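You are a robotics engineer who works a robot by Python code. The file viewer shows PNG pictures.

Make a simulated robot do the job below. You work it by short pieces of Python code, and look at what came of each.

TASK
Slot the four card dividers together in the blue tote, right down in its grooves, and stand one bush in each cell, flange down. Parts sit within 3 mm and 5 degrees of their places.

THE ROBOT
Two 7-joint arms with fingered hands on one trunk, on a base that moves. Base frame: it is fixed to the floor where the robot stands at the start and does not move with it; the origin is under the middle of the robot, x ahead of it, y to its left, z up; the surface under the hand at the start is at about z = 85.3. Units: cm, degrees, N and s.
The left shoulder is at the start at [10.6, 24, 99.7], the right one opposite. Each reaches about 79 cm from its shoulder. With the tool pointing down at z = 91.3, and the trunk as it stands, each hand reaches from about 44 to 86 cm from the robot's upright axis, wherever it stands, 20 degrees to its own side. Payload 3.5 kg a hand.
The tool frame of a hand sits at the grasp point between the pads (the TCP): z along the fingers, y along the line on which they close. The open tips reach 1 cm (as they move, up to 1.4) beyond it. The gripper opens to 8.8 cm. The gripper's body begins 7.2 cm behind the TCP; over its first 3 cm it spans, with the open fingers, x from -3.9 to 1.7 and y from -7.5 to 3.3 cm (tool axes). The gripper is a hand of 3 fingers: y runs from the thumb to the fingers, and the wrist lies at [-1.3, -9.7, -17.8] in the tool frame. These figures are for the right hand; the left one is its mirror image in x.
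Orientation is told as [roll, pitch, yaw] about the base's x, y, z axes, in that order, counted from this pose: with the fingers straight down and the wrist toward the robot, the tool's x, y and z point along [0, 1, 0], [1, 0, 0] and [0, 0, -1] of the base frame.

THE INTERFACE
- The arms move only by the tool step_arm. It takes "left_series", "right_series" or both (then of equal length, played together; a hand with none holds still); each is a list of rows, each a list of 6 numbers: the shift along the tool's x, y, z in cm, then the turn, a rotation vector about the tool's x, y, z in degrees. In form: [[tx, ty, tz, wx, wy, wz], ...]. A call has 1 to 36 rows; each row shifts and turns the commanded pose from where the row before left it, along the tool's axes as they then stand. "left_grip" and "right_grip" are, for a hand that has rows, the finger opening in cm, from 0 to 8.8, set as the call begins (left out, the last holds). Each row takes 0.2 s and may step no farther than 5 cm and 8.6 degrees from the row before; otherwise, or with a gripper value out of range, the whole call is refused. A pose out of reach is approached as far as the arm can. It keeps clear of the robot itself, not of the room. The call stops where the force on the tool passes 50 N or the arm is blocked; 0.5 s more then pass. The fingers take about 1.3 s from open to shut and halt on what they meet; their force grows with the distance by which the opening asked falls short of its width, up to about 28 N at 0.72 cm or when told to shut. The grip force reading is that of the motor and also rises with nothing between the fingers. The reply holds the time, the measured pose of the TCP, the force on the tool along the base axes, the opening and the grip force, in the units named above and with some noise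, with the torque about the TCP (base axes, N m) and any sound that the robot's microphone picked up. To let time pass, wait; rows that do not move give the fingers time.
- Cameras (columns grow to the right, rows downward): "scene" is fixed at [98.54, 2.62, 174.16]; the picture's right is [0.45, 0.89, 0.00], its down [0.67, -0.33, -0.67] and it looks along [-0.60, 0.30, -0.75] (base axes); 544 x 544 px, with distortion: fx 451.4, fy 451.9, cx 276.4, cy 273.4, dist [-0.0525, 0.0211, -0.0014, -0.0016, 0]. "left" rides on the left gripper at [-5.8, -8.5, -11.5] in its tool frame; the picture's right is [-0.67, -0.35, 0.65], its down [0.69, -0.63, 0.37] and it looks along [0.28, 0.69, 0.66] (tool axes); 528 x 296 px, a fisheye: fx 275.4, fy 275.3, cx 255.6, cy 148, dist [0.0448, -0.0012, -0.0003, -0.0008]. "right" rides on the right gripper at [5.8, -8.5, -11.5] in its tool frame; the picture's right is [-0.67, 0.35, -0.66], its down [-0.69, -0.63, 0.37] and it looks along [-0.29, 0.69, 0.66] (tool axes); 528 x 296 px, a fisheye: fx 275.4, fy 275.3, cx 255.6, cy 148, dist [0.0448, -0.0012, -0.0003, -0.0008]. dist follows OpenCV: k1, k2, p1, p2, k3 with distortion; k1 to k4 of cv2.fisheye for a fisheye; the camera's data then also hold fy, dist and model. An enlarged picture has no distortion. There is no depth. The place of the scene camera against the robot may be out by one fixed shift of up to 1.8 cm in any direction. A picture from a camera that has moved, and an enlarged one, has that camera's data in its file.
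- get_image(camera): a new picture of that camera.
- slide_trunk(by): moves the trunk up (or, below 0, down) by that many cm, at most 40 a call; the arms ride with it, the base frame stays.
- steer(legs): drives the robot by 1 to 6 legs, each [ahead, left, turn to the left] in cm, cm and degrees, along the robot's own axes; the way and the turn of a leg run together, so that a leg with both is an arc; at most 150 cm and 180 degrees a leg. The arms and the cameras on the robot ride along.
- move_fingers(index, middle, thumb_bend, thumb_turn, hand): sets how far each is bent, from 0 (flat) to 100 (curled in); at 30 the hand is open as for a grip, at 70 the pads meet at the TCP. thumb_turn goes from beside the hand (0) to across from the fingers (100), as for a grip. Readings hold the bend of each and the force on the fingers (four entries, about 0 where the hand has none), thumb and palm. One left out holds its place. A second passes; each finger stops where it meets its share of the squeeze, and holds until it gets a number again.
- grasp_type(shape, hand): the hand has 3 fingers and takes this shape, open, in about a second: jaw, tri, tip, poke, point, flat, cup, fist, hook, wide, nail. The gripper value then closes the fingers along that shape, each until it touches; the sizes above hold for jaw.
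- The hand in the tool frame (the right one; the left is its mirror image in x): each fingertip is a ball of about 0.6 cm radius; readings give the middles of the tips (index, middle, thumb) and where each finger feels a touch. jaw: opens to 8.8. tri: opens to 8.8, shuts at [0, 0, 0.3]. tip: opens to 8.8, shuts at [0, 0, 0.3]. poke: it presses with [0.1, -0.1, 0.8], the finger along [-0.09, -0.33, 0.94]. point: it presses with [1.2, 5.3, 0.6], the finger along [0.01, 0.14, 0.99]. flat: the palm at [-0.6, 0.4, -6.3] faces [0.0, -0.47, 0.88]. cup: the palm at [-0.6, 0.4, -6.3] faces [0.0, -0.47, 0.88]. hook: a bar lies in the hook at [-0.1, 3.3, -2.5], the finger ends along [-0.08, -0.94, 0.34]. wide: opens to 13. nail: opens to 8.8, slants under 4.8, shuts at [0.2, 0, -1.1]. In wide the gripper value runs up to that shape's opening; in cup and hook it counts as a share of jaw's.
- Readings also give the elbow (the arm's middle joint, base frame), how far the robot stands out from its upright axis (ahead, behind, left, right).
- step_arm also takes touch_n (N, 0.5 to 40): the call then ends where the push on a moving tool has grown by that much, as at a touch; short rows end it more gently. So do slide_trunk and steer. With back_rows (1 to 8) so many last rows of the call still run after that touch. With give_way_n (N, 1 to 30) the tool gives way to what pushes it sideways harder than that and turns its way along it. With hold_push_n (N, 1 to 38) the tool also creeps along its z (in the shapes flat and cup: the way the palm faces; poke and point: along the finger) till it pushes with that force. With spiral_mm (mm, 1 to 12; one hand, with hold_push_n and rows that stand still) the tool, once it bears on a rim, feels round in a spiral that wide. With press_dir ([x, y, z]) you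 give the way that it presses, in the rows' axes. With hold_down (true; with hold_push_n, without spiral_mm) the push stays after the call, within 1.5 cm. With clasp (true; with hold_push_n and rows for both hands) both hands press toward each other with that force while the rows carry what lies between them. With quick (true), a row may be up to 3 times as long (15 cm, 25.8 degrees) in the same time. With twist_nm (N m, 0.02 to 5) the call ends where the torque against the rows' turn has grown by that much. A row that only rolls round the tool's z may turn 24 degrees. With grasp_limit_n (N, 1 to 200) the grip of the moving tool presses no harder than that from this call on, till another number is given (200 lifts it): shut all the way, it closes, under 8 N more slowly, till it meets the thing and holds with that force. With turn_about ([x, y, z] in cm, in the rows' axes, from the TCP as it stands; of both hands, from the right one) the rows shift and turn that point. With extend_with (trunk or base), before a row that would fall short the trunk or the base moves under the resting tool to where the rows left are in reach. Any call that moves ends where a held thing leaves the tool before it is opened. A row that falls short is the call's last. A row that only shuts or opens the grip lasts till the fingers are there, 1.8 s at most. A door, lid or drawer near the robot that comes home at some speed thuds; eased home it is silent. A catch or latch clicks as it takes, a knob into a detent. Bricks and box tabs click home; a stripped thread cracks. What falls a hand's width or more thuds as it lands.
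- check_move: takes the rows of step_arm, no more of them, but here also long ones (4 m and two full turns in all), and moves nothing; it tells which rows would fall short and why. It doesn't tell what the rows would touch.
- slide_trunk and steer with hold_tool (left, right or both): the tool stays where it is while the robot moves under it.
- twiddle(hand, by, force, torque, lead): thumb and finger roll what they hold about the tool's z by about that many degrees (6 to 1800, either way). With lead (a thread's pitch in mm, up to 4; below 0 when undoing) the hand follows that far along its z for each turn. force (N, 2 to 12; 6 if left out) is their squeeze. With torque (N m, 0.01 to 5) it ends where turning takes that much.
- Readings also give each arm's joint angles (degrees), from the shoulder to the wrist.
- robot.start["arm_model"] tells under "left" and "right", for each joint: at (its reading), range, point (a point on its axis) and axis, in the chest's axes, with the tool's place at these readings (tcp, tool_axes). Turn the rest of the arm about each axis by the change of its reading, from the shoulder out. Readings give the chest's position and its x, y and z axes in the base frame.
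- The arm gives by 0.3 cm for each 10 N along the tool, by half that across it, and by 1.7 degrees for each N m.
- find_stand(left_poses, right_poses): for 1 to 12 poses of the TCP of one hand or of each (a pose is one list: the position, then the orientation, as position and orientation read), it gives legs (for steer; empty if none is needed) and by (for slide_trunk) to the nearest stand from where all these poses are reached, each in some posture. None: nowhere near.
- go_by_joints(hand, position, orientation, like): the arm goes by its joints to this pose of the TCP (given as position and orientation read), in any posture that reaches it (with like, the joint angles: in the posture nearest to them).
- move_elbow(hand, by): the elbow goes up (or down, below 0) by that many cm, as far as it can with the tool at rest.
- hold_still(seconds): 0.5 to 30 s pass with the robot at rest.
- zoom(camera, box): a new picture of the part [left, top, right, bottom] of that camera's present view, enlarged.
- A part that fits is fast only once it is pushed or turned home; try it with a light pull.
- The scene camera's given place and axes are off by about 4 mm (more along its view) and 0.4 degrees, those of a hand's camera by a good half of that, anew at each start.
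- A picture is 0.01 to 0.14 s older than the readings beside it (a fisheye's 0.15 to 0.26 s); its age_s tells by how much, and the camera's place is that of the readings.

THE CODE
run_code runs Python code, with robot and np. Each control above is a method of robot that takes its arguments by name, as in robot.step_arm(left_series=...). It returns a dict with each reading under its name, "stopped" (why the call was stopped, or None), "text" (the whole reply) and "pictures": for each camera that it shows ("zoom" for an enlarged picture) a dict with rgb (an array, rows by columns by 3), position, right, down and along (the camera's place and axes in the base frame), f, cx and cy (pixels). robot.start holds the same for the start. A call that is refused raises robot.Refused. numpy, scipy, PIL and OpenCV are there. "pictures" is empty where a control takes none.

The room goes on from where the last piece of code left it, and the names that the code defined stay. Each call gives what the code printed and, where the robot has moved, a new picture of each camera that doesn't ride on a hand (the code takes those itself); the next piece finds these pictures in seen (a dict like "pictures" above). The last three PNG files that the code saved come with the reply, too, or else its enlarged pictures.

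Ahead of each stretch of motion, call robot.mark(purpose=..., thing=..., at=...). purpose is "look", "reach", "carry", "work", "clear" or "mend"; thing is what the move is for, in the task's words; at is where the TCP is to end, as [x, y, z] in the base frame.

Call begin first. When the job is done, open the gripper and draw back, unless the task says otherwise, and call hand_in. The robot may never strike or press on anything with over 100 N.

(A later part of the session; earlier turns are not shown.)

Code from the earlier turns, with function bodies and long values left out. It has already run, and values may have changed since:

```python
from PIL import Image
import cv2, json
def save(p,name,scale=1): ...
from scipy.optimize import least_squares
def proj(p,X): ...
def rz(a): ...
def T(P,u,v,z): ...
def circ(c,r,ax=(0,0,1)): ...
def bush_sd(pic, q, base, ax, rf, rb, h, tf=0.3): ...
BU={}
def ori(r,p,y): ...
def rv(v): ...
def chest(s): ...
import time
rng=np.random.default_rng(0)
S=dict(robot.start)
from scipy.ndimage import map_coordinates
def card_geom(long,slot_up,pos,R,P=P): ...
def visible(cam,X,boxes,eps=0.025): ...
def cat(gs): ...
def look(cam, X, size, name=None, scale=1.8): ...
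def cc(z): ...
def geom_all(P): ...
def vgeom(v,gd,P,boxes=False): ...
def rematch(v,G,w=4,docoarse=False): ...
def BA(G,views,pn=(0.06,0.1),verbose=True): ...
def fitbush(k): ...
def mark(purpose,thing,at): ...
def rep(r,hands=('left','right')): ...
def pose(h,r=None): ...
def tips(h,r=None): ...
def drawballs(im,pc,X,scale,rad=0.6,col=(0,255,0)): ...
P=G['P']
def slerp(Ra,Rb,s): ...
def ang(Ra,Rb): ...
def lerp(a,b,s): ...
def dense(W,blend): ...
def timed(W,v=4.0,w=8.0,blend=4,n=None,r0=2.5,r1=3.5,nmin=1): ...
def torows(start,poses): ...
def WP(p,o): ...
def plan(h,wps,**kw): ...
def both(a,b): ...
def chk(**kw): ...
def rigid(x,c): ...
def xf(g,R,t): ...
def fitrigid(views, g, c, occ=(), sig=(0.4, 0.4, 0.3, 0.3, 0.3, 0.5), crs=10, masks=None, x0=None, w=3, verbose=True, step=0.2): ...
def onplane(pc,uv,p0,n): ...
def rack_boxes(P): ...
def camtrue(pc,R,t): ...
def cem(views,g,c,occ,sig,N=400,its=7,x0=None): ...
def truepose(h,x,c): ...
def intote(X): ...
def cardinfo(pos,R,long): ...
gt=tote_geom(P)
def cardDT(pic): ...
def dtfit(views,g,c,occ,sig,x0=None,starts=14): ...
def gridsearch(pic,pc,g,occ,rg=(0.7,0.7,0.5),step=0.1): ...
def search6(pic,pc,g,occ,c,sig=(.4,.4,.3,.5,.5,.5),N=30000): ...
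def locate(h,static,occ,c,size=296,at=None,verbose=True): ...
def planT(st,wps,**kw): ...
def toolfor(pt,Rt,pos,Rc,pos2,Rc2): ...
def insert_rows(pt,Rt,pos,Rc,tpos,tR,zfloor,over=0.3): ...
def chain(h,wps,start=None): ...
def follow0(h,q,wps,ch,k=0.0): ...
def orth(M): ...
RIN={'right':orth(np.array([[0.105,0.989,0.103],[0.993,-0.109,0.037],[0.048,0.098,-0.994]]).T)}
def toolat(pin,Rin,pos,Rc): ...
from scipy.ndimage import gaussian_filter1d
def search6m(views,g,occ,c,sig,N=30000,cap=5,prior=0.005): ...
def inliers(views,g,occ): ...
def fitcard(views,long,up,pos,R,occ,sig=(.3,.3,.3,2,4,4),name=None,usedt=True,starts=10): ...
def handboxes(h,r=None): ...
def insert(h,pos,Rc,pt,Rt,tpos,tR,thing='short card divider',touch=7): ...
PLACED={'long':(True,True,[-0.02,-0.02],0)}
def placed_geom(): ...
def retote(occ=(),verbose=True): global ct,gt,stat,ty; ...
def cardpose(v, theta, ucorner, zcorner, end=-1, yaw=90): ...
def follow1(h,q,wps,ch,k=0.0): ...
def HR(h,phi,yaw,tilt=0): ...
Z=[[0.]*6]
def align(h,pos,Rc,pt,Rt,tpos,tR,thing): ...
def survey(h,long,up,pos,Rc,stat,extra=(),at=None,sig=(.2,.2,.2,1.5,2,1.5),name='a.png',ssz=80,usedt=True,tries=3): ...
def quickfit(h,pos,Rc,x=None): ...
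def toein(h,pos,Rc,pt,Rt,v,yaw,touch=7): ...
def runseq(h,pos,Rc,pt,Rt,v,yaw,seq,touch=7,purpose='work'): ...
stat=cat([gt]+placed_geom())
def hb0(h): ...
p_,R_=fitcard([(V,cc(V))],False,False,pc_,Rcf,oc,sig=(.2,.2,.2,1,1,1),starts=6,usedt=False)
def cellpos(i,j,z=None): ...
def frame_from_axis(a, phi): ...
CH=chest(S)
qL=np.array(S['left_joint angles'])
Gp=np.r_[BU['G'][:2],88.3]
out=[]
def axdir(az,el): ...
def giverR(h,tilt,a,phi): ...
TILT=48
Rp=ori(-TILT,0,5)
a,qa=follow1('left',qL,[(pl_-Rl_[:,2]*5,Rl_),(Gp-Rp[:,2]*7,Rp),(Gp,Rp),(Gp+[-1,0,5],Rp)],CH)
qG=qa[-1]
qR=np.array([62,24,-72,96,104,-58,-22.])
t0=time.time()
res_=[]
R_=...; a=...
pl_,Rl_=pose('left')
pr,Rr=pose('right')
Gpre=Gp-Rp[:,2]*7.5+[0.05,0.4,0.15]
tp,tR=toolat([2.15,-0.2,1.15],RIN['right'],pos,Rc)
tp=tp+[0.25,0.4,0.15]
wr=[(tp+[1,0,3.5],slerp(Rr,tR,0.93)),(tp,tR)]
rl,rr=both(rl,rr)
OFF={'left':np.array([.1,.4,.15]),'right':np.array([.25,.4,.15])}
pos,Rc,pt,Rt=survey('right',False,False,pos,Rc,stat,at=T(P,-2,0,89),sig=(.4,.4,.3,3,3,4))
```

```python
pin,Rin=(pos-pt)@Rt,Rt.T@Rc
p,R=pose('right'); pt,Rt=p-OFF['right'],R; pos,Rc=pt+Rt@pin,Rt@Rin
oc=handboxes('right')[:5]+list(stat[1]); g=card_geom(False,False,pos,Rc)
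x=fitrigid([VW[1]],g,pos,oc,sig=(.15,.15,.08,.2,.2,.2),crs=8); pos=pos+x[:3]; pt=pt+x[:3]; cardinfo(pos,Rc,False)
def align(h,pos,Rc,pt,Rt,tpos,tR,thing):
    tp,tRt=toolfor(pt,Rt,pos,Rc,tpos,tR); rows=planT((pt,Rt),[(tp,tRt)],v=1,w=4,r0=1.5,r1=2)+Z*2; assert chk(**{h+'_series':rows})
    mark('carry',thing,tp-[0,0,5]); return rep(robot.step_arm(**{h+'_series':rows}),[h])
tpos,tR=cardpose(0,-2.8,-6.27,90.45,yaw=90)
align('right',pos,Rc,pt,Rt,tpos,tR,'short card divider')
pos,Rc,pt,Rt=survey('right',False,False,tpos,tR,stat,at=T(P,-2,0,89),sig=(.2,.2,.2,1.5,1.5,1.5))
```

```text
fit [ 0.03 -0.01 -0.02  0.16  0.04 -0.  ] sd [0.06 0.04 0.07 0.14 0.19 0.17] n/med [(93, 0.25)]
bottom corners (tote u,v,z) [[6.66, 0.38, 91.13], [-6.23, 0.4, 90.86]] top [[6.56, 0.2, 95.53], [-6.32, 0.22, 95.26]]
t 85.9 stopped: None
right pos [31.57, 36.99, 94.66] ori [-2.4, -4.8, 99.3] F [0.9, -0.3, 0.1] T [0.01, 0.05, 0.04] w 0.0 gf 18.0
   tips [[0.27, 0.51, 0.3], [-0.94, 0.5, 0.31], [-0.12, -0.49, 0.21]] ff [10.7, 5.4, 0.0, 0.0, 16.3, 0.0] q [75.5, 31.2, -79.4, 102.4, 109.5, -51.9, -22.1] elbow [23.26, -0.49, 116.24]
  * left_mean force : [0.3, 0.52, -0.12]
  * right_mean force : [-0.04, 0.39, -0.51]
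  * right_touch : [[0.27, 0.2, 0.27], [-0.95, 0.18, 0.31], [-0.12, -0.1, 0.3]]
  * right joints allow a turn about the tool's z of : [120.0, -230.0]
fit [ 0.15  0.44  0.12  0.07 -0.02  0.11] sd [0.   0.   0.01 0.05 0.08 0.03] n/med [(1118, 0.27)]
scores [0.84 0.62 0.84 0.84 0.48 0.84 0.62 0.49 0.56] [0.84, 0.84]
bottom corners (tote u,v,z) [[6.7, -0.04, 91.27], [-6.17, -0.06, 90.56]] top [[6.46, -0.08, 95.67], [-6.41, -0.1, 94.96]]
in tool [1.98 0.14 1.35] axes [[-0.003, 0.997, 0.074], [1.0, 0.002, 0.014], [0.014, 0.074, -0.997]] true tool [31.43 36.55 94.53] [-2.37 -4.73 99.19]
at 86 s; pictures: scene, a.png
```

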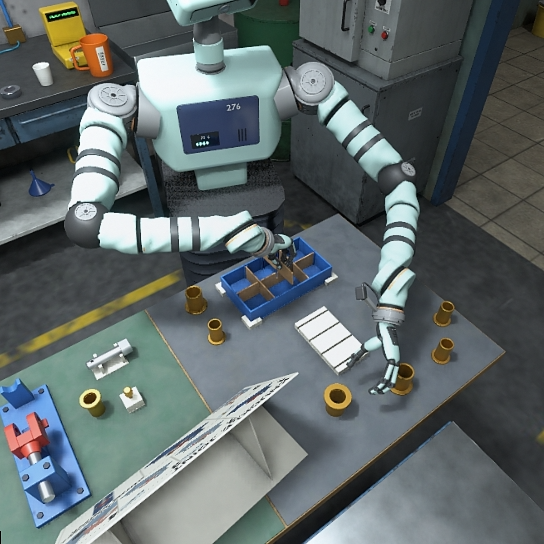

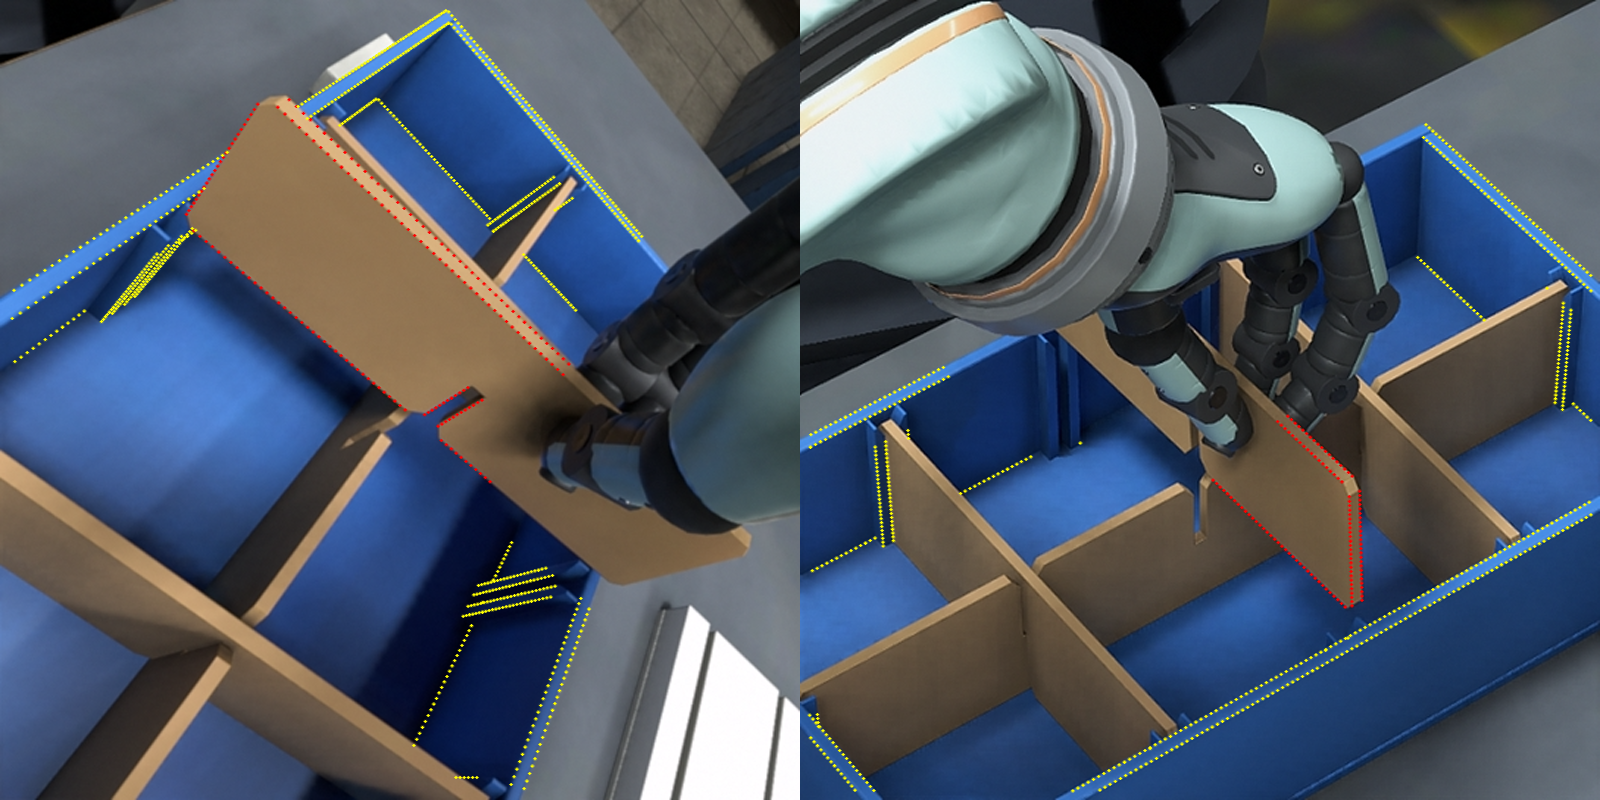

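```python
pos,Rc=runseq('right',pos,Rc,pt,Rt,0.0,90,[(-3.0,-6.26,90.3),(-3.0,-6.30,90.02),(-3.0,-6.36,89.76),(-3.0,-6.50,89.68),(-2.2,-6.52,89.58),(-1.1,-6.50,89.35),(0,-6.46,88.95)])
retote(handboxes('right')+card_geom(False,False,pos,Rc)[1])
pos,Rc,pt,Rt=survey('right',False,False,pos,Rc,stat,at=T(P,-2,0,89),sig=(.1,.15,.2,1,1,1),usedt=False,tries=2)
```

```text
t 87.8 stopped: stopped in row 7 (right hand): the force on the tool changed by as much as was asked; the commanded pose now lies on the row's line, as far along as the tool got
right pos [31.34, 37.12, 93.76] ori [-0.7, -4.2, 99.0] F [1.4, 0.3, 1.5] T [-0.01, 0.04, -0.01] w 0.0 gf 18.1
   tips [[0.59, 0.43, 0.27], [-0.98, 0.63, 0.23], [-0.12, -0.49, 0.21]] ff [10.0, 7.0, 0.1, 0.1, 17.2, 0.0] q [75.1, 30.2, -80.0, 101.0, 110.5, -52.7, -22.1] elbow [23.43, 0.38, 116.02]
  * right_touch : [[0.57, 0.23, 0.23], [-0.98, 0.19, 0.29], [-0.03, -0.13, 0.38]]
  * right joints allow a turn about the tool's z of : [120.0, -230.0]
  * stopped in row 7 (right hand) : the force on the tool changed by as much as was asked; the commanded pose now lies on the row's line, as far along as the tool got
17 rows; went -0.9 of 5.31
fit [-0.08 -0.02  0.   -0.    0.   -0.08] sd [0.01 0.01 0.   0.01 0.01 0.04] n/med [(667, 0.25)]
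fit [ 0.23  0.47  0.23  0.09 -0.1   0.16] sd [0.   0.   0.01 0.05 0.08 0.03] n/med [(1098, 0.26)]
scores [0.48 0.82 0.83 0.83 0.82 0.82 0.82] [0.82, 0.83]
bottom corners (tote u,v,z) [[6.28, 0.37, 90.1], [-6.57, -0.72, 90.03]] top [[6.25, 0.39, 94.5], [-6.59, -0.7, 94.43]]
in tool [ 2.03 -0.09  1.24] axes [[0.082, 0.994, 0.075], [0.997, -0.082, -0.011], [-0.004, 0.076, -0.997]] true tool [31.11 36.65 93.53] [-0.59 -4.13 98.84]
at 88 s; pictures: scene, a.png
```

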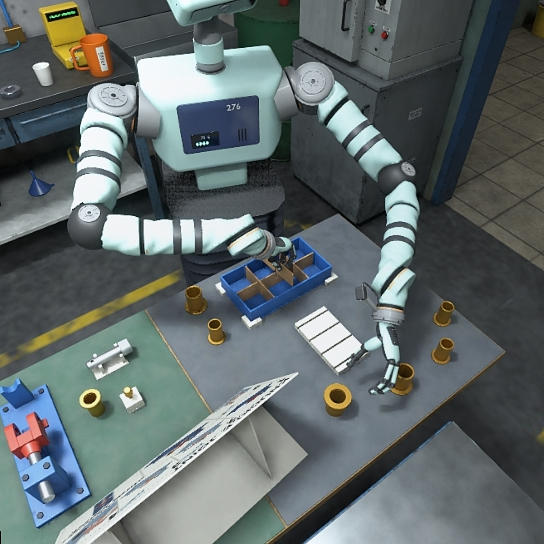

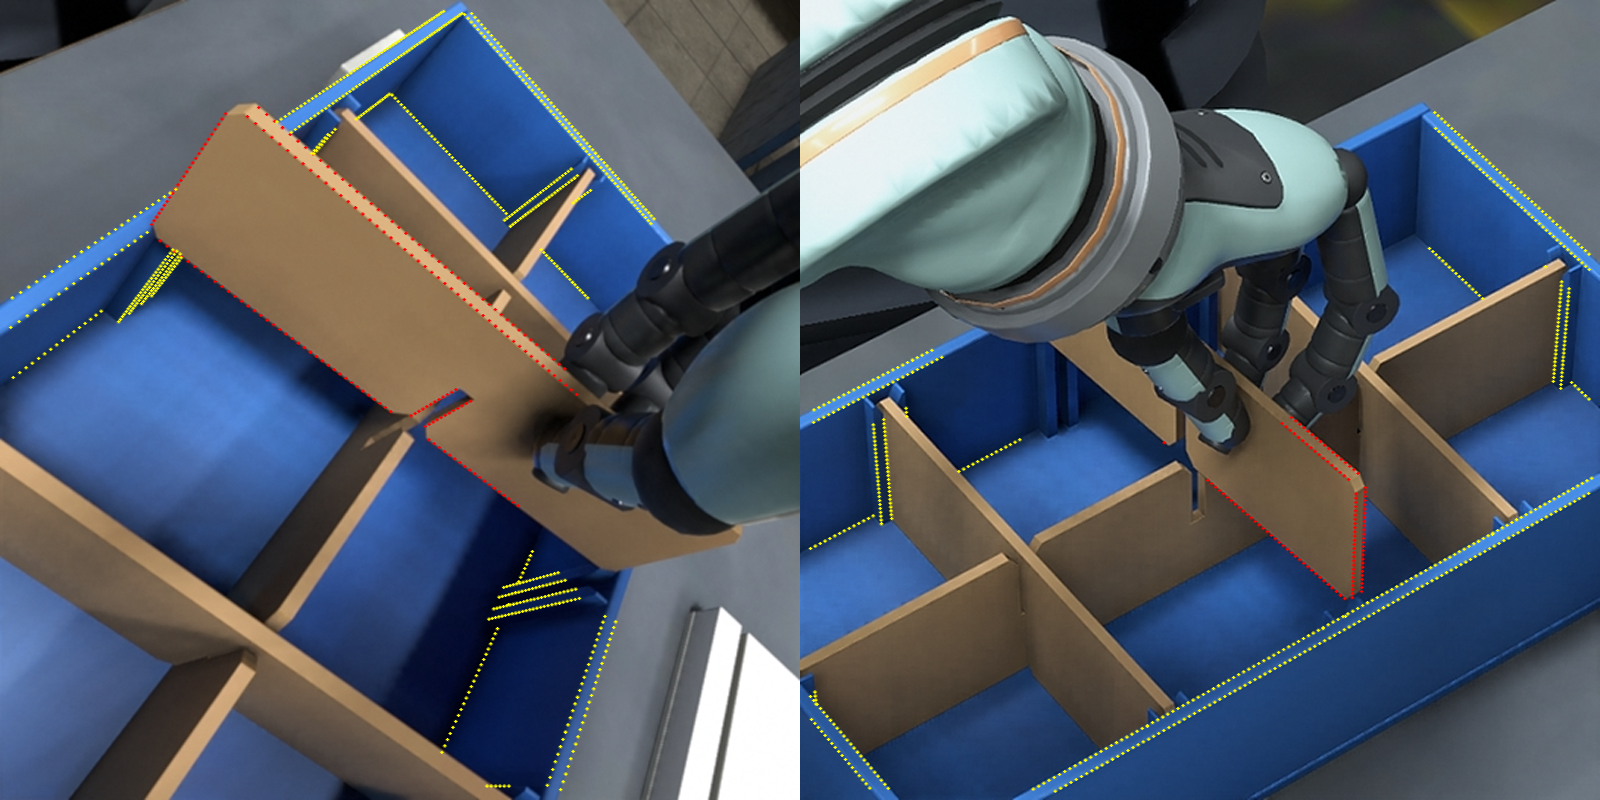

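```python
tpos,tR=cardpose(0,-2.8,-6.25,90.5,yaw=90)
w=[(pt+[0.08,0,0.55],Rt),toolfor(pt,Rt,pos,Rc,tpos,tR)]
rows=planT((pt,Rt),w,v=0.5,w=3,r0=1.5,r1=1.5,blend=0.15)+Z*2; print(len(rows)); assert chk(right_series=rows)
mark('mend','short card divider',w[-1][0])
r=rep(robot.step_arm(right_series=rows),['right'])
retote(handboxes('right')+card_geom(False,False,tpos,tR)[1])
pos,Rc,pt,Rt=survey('right',False,False,tpos,tR,stat,at=T(P,-2,0,89),sig=(.2,.2,.2,2,2,3))
```

```text
7
t 89.6 stopped: None
right pos [31.5, 37.24, 94.56] ori [-2.6, -4.7, 94.3] F [-0.5, -0.2, -0.1] T [-0.02, 0.0, 0.0] w 0.0 gf 17.8
   tips [[0.14, 0.47, 0.25], [-1.01, 0.52, 0.19], [-0.02, -0.49, 0.34]] ff [11.6, 4.3, 0.0, 0.0, 15.8, 0.0] q [75.8, 32.2, -80.8, 105.1, 102.1, -48.2, -13.6] elbow [23.21, -0.59, 116.71]
  * left_mean force : [-0.23, 0.18, 0.21]
  * right_mean force : [-0.1, 0.0, 0.06]
  * right_touch : [[0.21, 0.26, 0.29], [-0.89, 0.06, 0.23], [-0.08, -0.18, 0.33]]
  * right joints allow a turn about the tool's z of : [110.0, -230.0]
fit [-0.03 -0.02  0.   -0.    0.   -0.13] sd [0.01 0.01 0.   0.01 0.01 0.04] n/med [(711, 0.25)]
fit [ 0.15  0.46  0.17  0.06  0.09 -0.01] sd [0.   0.   0.01 0.05 0.08 0.03] n/med [(1149, 0.26)]
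scores [0.62 0.4  0.65 0.58 0.56 0.56 0.64 0.65 0.64] [0.81, 0.41]
scores [0.56 0.39 0.65 0.59 0.29 0.65 0.62 0.55 0.65] [0.81, 0.41]
scores [0.57 0.4  0.65 0.58 0.56 0.65 0.56 0.62 0.65] [0.81, 0.41]
bottom corners (tote u,v,z) [[6.61, -0.58, 91.76], [-6.25, -0.24, 91.11]] top [[6.39, -0.79, 96.15], [-6.48, -0.45, 95.51]]
in tool [ 2.06 -0.68  0.62] axes [[0.051, 0.998, 0.029], [0.999, -0.051, -0.001], [0.001, 0.029, -1.0]] true tool [31.34 36.78 94.39] [-2.69 -4.63 94.31]
at 90 s; pictures: scene, a.png
```

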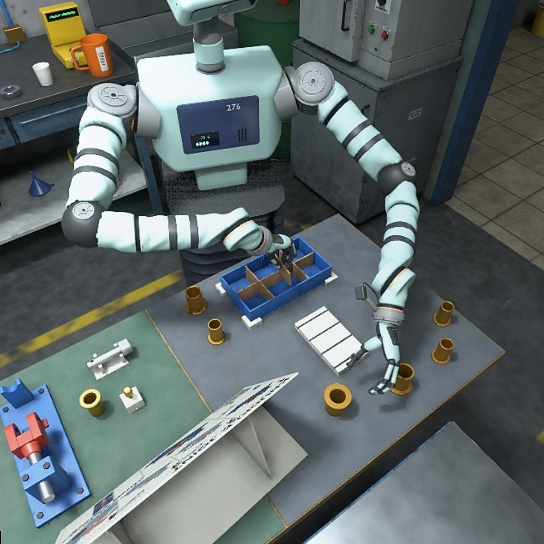

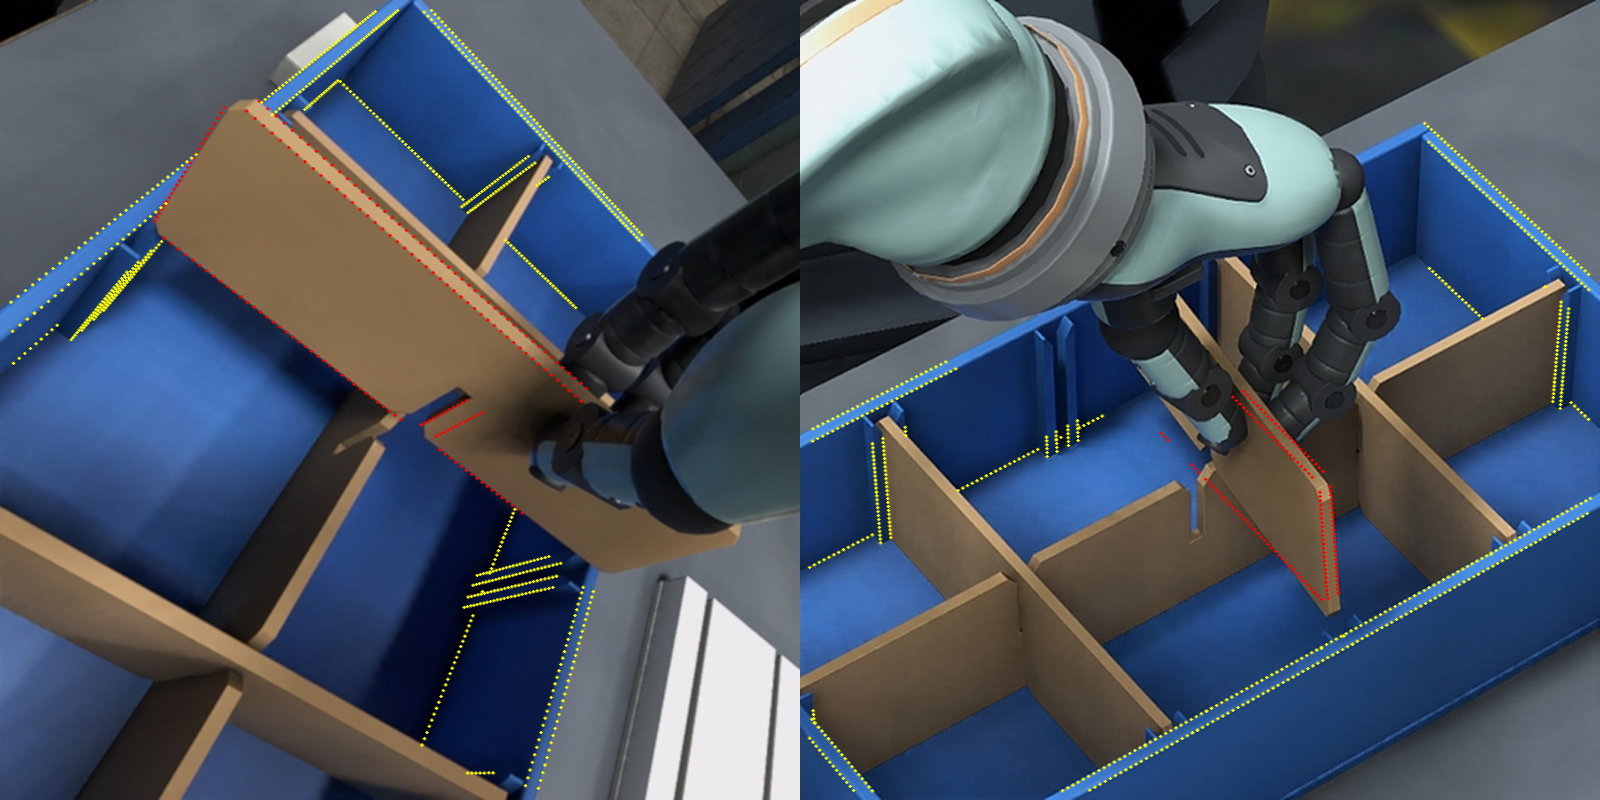

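```python
mark('mend','short card divider',pose('right')[0])
r=rep(robot.step_arm(right_series=Z*5,grasp_limit_n=10),['right'])
pos,Rc,pt,Rt=survey('right',False,False,tpos,rz(-5)@tR,stat,at=T(P,-2,0,89),sig=(.3,.3,.2,2,2,4))
```

```text
t 90.7 stopped: None
right pos [31.5, 37.24, 94.56] ori [-2.6, -4.7, 94.3] F [0.1, 0.2, -0.2] T [0.0, 0.02, 0.0] w 0.0 gf 10.6
   tips [[0.51, 0.5, 0.28], [-0.84, 0.58, 0.32], [-0.02, -0.49, 0.34]] ff [6.9, 3.4, 0.0, 0.0, 10.3, 0.0] q [75.8, 32.2, -80.8, 105.1, 102.2, -48.2, -13.6] elbow [23.21, -0.59, 116.71]
  * left_mean force : [0.13, -0.34, -0.05]
  * right_mean force : [0.01, -0.17, 0.04]
  * right_touch : [[0.51, 0.19, 0.31], [-0.88, 0.26, 0.31], [0.01, -0.16, 0.34]]
  * right joints allow a turn about the tool's z of : [110.0, -230.0]
fit [ 0.15  0.46  0.16  0.08  0.   -0.02] sd [0.   0.   0.01 0.05 0.08 0.03] n/med [(1154, 0.28)]
scores [0.87 0.71 0.87 0.87] [0.91, 0.81]
bottom corners (tote u,v,z) [[6.59, -0.25, 91.14], [-6.22, 0.79, 90.17]] top [[6.24, -0.41, 95.53], [-6.57, 0.63, 94.56]]
in tool [ 2.21 -0.05  1.45] axes [[-0.003, 0.999, 0.039], [1.0, 0.001, 0.031], [0.031, 0.039, -0.999]] true tool [31.35 36.79 94.4 ] [-2.6  -4.62 94.32]
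at 91 s; pictures: scene, a.png
```

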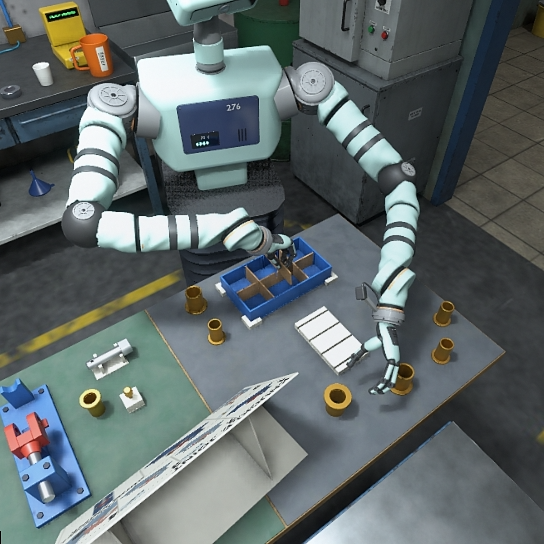

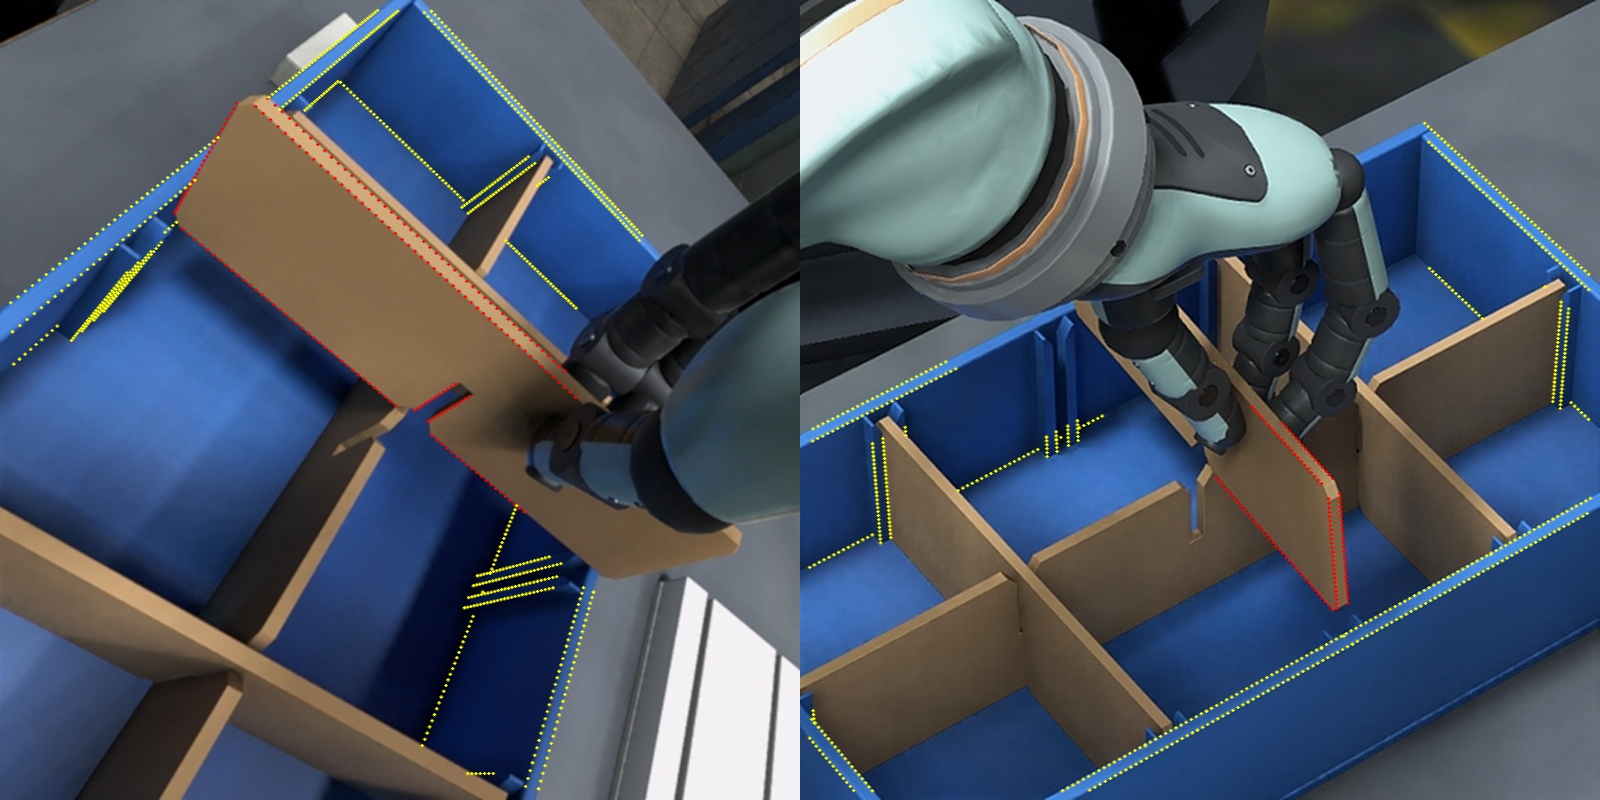

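```python
tpos,tR=cardpose(0,-2.8,-6.27,90.42,yaw=90)
w=[(pt+[0,0,0.28],Rt),toolfor(pt,Rt,pos,Rc,tpos,tR)]
rows=torows((pt,Rt),[w[0],lerp(w[0],w[1],0.35),lerp(w[0],w[1],0.8),w[1]])+Z*2; assert chk(right_series=rows)
mark('mend','short card divider',w[-1][0])
r=rep(robot.step_arm(right_series=rows),['right'])
pos,Rc,pt,Rt=survey('right',False,False,tpos,tR,stat,at=T(P,-2,0,89),sig=(.2,.2,.2,2,2,3))
```

```text
t 92.0 stopped: None
right pos [31.48, 37.27, 94.52] ori [-1.0, -2.5, 98.3] F [-0.1, 0.0, 0.4] T [0.03, 0.02, 0.02] w 0.0 gf 10.6
   tips [[0.51, 0.5, 0.28], [-1.04, 0.54, 0.28], [0.01, -0.66, 0.28]] ff [6.6, 3.1, 0.0, 0.1, 9.6, 0.1] q [77.3, 30.2, -80.6, 101.6, 109.7, -53.2, -18.8] elbow [23.51, 0.64, 116.86]
  * left_mean force : [0.63, 0.03, 0.15]
  * right_mean force : [0.49, -0.03, 0.09]
  * right_touch : [[0.53, 0.1, 0.26], [-0.99, 0.14, 0.32], [0.0, -0.17, 0.26]]
  * right joints allow a turn about the tool's z of : [120.0, -230.0]
fit [ 0.23  0.45  0.23  0.18 -0.02 -0.01] sd [0.   0.   0.01 0.05 0.08 0.03] n/med [(1144, 0.26)]
scores [0.88 0.53 0.88 0.88] [0.86, 0.91]
bottom corners (tote u,v,z) [[6.57, -0.07, 91.04], [-6.31, 0.06, 90.62]] top [[6.43, -0.1, 95.44], [-6.45, 0.03, 95.02]]
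in tool [ 2.01 -0.1   1.23] axes [[-0.005, 0.999, 0.033], [1.0, 0.005, 0.016], [0.016, 0.033, -0.999]] true tool [31.25 36.83 94.29] [-0.95 -2.33 98.31]
at 92 s; pictures: scene, a.png
```

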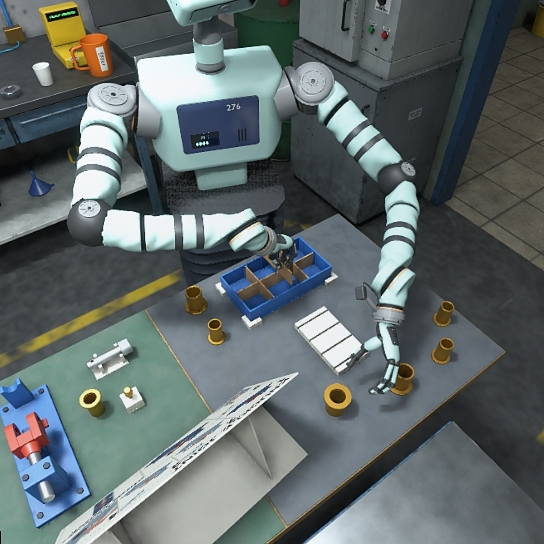

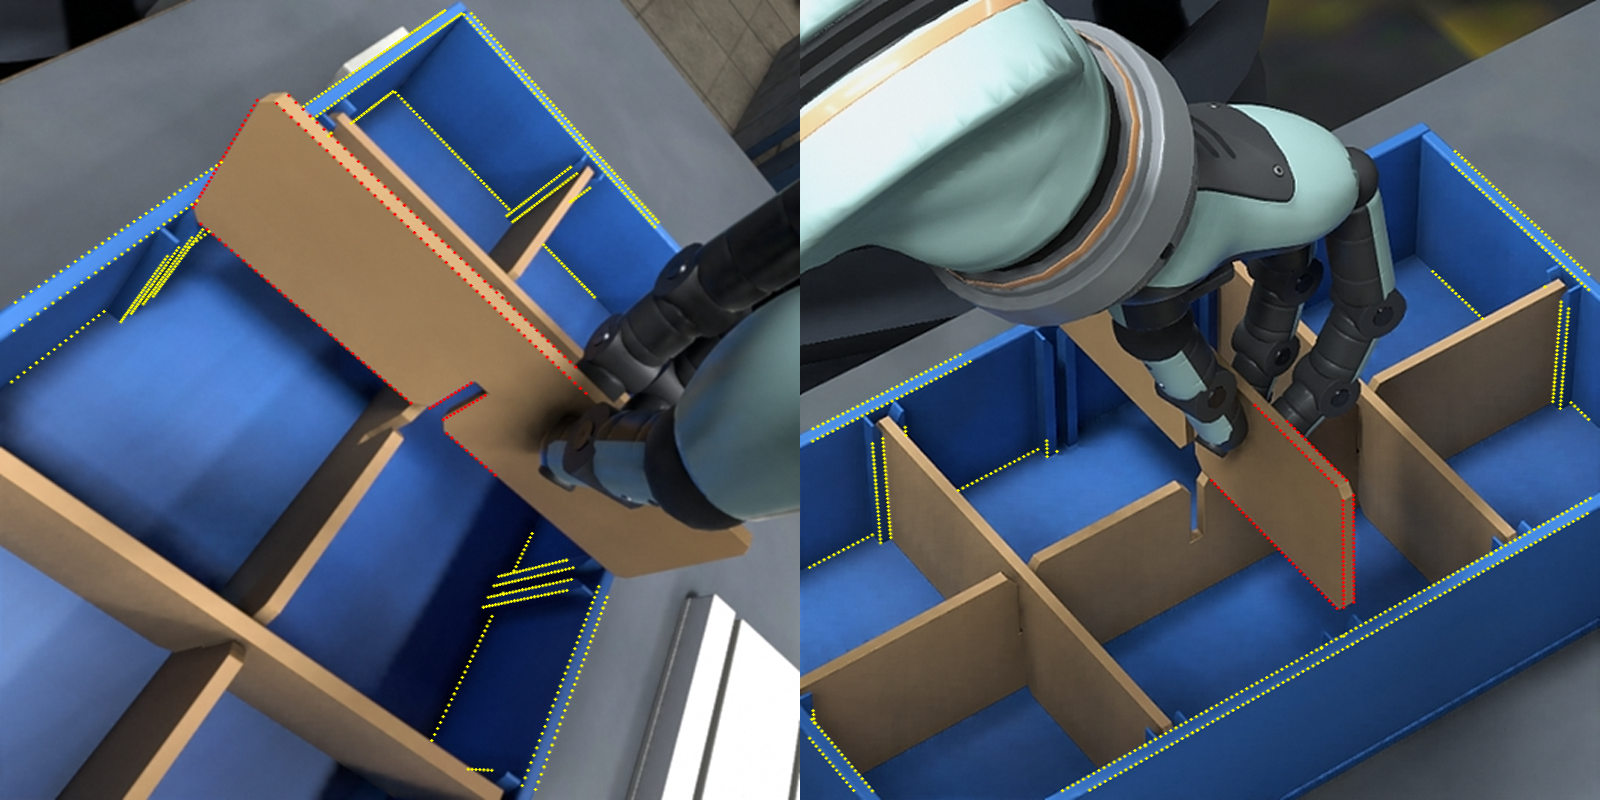

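```python
pos,Rc=runseq('right',pos,Rc,pt,Rt,0.0,90,[(-2.5,-6.29,90.3),(-2.8,-6.30,90.0),(-2.8,-6.34,89.76),(-2.8,-6.48,89.68),(-2.0,-6.50,89.58),(-1.0,-6.48,89.35),(0,-6.45,88.95)],touch=6)
retote(handboxes('right')+card_geom(False,False,pos,Rc)[1])
pos,Rc,pt,Rt=survey('right',False,False,pos,Rc,stat,at=T(P,-2,0,89),sig=(.1,.15,.2,1,1,1),usedt=False,tries=2)
```

```text
t 95.9 stopped: stopped in row 17 (right hand): the force on the tool changed by as much as was asked; the commanded pose now lies on the row's line, as far along as the tool got
right pos [31.5, 37.21, 89.38] ori [0.7, -1.8, 99.3] F [0.1, 0.0, 0.1] T [-0.01, 0.01, -0.01] w 0.0 gf 10.1
   tips [[0.51, 0.5, 0.28], [-1.04, 0.54, 0.28], [-0.04, -0.6, 0.23]] ff [7.1, 3.3, 0.1, 0.0, 10.5, 0.1] q [72.0, 26.3, -82.4, 94.8, 108.9, -53.2, -24.9] elbow [23.26, 1.65, 113.54]
  * right_touch : [[0.47, 0.1, 0.32], [-1.04, 0.16, 0.27], [0.01, -0.24, 0.33]]
  * right joints allow a turn about the tool's z of : [130.0, -220.0]
  * stopped in row 17 (right hand) : the force on the tool changed by as much as was asked; the commanded pose now lies on the row's line, as far along as the tool got
17 rows; went -5.14 of 5.22
fit [ 0.    0.   -0.   -0.    0.    0.01] sd [0.01 0.01 0.   0.01 0.01 0.04] n/med [(635, 0.25)]
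fit [ 0.31  0.38  0.24 -0.09 -0.03  0.05] sd [0.   0.   0.01 0.04 0.08 0.02] n/med [(988, 0.27)]
scores [0.94 0.94] [0.93, 0.97]
bottom corners (tote u,v,z) [[6.43, 0.04, 85.52], [-6.45, -0.09, 85.67]] top [[6.48, 0.09, 89.93], [-6.4, -0.05, 90.07]]
in tool [ 1.96 -0.04  1.36] axes [[-0.002, 0.999, 0.043], [1.0, 0.002, 0.001], [0.001, 0.043, -0.999]] true tool [31.19 36.83 89.13] [ 0.72 -1.9  99.25]
at 96 s; pictures: scene, a.png
```

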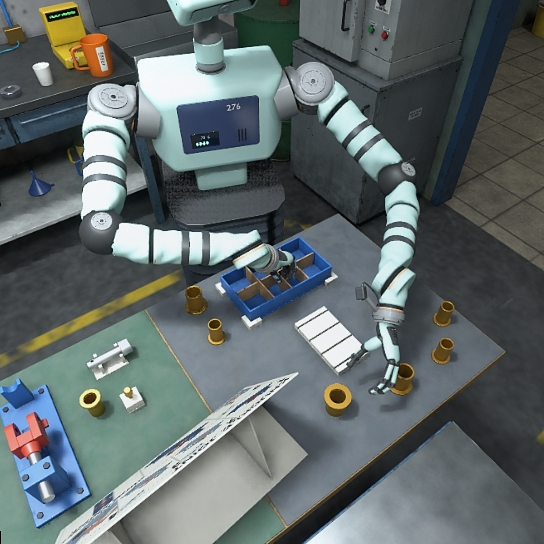

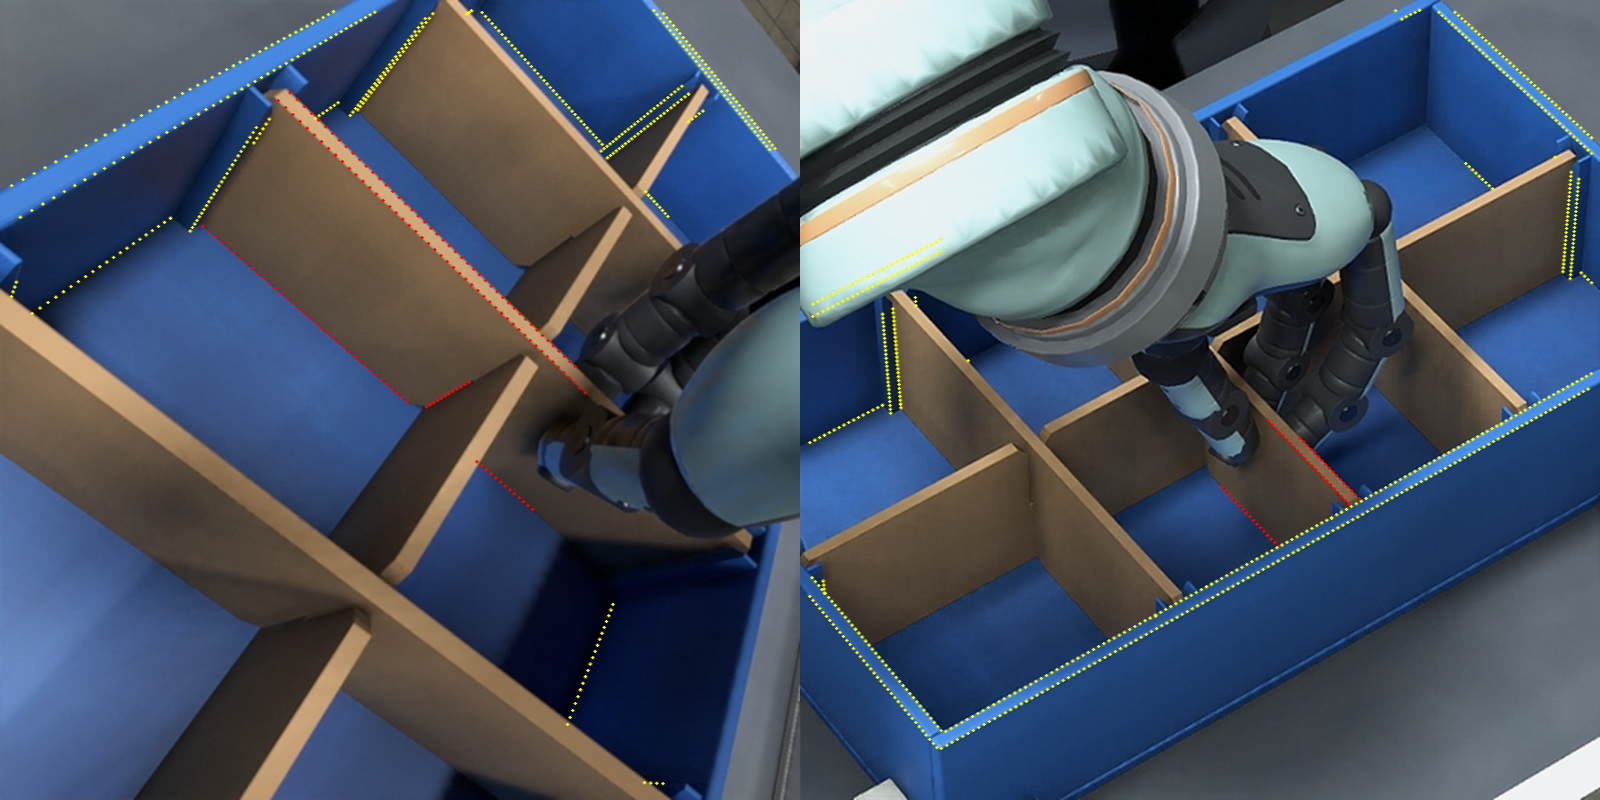

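```python
PLACED['D2']=(False,False,[0.0,-0.02],90); stat=cat([gt]+placed_geom())
BIG=dict(rf=2.81,rb=1.98,h=5.45,tf=0.3); SMALL=dict(rf=2.11,rb=1.52,h=5.45,tf=0.3)
SZ={k:(BIG if k in 'ACFG' else SMALL) for k in 'ABCDEFGH'}
def goldimg(pic,sig):
    key=('gold',sig)
    if key not in pic:
        a=cv2.GaussianBlur(pic['rgb'].astype(np.float32),(0,0),0.7); g=np.clip((a[...,0]-a[...,2])/(a[...,0]+a[...,2]+12),-0.05,0.55); pic[key]=cv2.GaussianBlur(g,(0,0),sig)
    return pic[key]
def bush_samples(pc,base,ax,d,occ,shape):
    ax=ax/np.linalg.norm(ax); X=[];Tn=[]
    for z,r in((0.03,d['rf']),(d['tf']-0.03,d['rf']),(d['h']-0.04,d['rb']-0.02)):
        c=circ(base+ax*z,r,ax); X.append(c); Tn.append(np.cross(ax,c-base))
    w=pc['position']-base; w=w-(w@ax)*ax; L=np.linalg.norm(w); w/=L
    if L>d['rb']*1.05:
        for s in(-1,1):
            e=w*d['rb']/L+s*np.cross(ax,w)*np.sqrt(1-(d['rb']/L)**2); zz=np.arange(d['tf']+0.1,d['h']-0.1,0.18); X.append(base+e*d['rb']+np.outer(zz,ax)); Tn.append(np.tile(ax,(len(zz),1)))
    X=np.concatenate(X); Tn=np.concatenate(Tn); Tn/=np.linalg.norm(Tn,axis=1)[:,None]; uv=proj(pc,X); t=proj(pc,X+0.01*Tn)-uv; t/=np.linalg.norm(t,axis=1)[:,None]; n=np.c_[-t[:,1],t[:,0]]
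    sd=lambda q:bush_sd(pc,q,base,ax,d['rf'],d['rb'],d['h'],d['tf']); flip=sd(uv+2*n)<sd(uv-2*n); n[flip]*=-1
    px=pc['f']/np.linalg.norm(base-pc['position'])
    ok=(sd(uv)>-0.045*px)&(sd(uv+n*0.15*px)>0.06*px)&visible(pc['position'],X,occ)&(uv[:,0]>5)&(uv[:,1]>5)&(uv[:,0]<shape[1]-5)&(uv[:,1]<shape[0]-5)
    return X[ok],uv[ok],n[ok]
def goldprof(pic,uv,n,o,sig=0.8):
    g=goldimg(pic,sig); f=lambda q:map_coordinates(g,[q[...,1],q[...,0]],order=1,mode='nearest'); q=uv[:,None]+o[None,:,None]*n[:,None]
    return np.maximum(f(q-1.5*n[:,None])-f(q+1.5*n[:,None]),0)
def fitbush2(views,base,ax,d,occ,sig=(.4,.4,.3,3,3,3),name=None,piv=2.7,verbose=True):
    base=np.array(base,float); ax=np.array(ax,float); sig=np.array(sig,float); acc=np.zeros(6)
    def lin():
        out=[]; c=base+ax*piv
        for pic,pc in views:
            X,uv,n=bush_samples(pc,base,ax,d,occ,pic['rgb'].shape)
            if len(X)<4: continue
            def pj(x): R,t=rigid(x,c); return proj(pc,X@R.T+t)
            out.append((pic,uv,n,np.stack([((pj(0.05*e)-pj(-0.05*e))*n).sum(1)/0.1 for e in np.eye(6)],1)))
        return out
    def apply(x):
        nonlocal base,ax,acc; R,t=rigid(x,base+ax*piv); base,ax=R@base+t,R@ax; acc=acc+x
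    for sc_ in(1,0.4):
        Ls=lin(); o=np.arange(-70,70.1,0.5); raw_=np.concatenate([np.minimum(goldprof(pic,uv,n,o),0.16) for pic,uv,n,J in Ls])/0.16; Jn=np.concatenate([l[3] for l in Ls]).astype(np.float32); ar=np.arange(len(Jn))[None]
        pop=(rng.normal(size=(15000,6))*sig*sc_).astype(np.float32)
        for it,bl in enumerate([3,2,1.5,1,0.7,0.5,0.5]):
            prof=gaussian_filter1d(raw_,bl*2,axis=1); j=np.clip(np.round((pop@Jn.T+70)*2).astype(np.int32),0,len(o)-1); s=prof[ar,j].mean(1)-0.002*(((pop+acc)/sig)**2).sum(1)
            el=pop[np.argsort(-s)[:max(40,300//(it+1))]]; pk=lambda:el[rng.integers(len(el),size=4000)]
            pop=np.r_[el,pk()+0.5*(pk()-pk())+rng.normal(size=(4000,6))*sig*0.02].astype(np.float32)
        apply(el[0].astype(float))
    for it in range(3):
        Ls=lin(); o=np.arange(-4,4.01,0.25); dd=[];JJ=[];info=[]
        for pic,uv,n,J in Ls:
            pr=goldprof(pic,uv,n,o); ok=pr.max(1)>0.05; e=o[pr.argmax(1)]; dd.append(e[ok]); JJ.append(J[ok]); info.append((len(uv),round(float((ok&(np.abs(e)<1.3)).mean()),2)))
        dd=np.concatenate(dd); JJ=np.concatenate(JJ)
        s=least_squares(lambda x:np.r_[np.sign(JJ@x-dd)*np.sqrt(np.log1p(((JJ@x-dd)/1.0)**2))*0.5,(x+acc)/sig],np.zeros(6)); apply(s.x)
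    if verbose: print('bush base',base,'axis',ax.round(3).tolist(),'match',info,'sd',np.sqrt(np.diag(np.linalg.pinv(s.jac.T@s.jac)))[:5])
    if name:
        ims=[]
        for pic,pc in views:
            s_=(800 if len(views)<3 else 620)/pic['rgb'].shape[0]; im=cv2.resize(pic['rgb'],None,fx=s_,fy=s_,interpolation=cv2.INTER_CUBIC)
            for u in bush_samples(pc,base,ax,d,occ,pic['rgb'].shape)[1]: cv2.circle(im,tuple(np.round(((u+0.5)*s_-0.5)*8).astype(int).tolist()),10,(255,0,0),-1,cv2.LINE_AA,3)
            ims.append(im)
        Image.fromarray(np.concatenate(ims,1)).save(name)
    return base,ax
def bush0(k): b=BU[k]; return (np.r_[b[:2],85.36+5.45],np.array([0,0,-1.])) if k in 'GH' else (np.r_[b[:2],85.36],np.array([0,0,1.]))
def hbr(h): return [(c+OFF[h],R,hh) for c,R,hh in handboxes(h)[:5]]
b0,a0=bush0('G'); V=look('left',[b0+a0*2.7],150)
b1,a1=fitbush2([(V,cc(V))],b0+OFF['left'],a0,BIG,hbr('left'),sig=(.4,.4,.15,.3,.3,.01),name='a.png'); print(b1-b0)
save(robot.get_image(camera='left')['pictures']['left'],'l.png',2)
```

```text
bush base [65.56 32.43 91.04] axis [-0.0, -0.001, -1.0] match [(104, 0.93)] sd [0.02 0.02 0.03 0.22 0.2 ]
[-0.09  0.54  0.23]
at 96 s; pictures: a.png, l.png
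```

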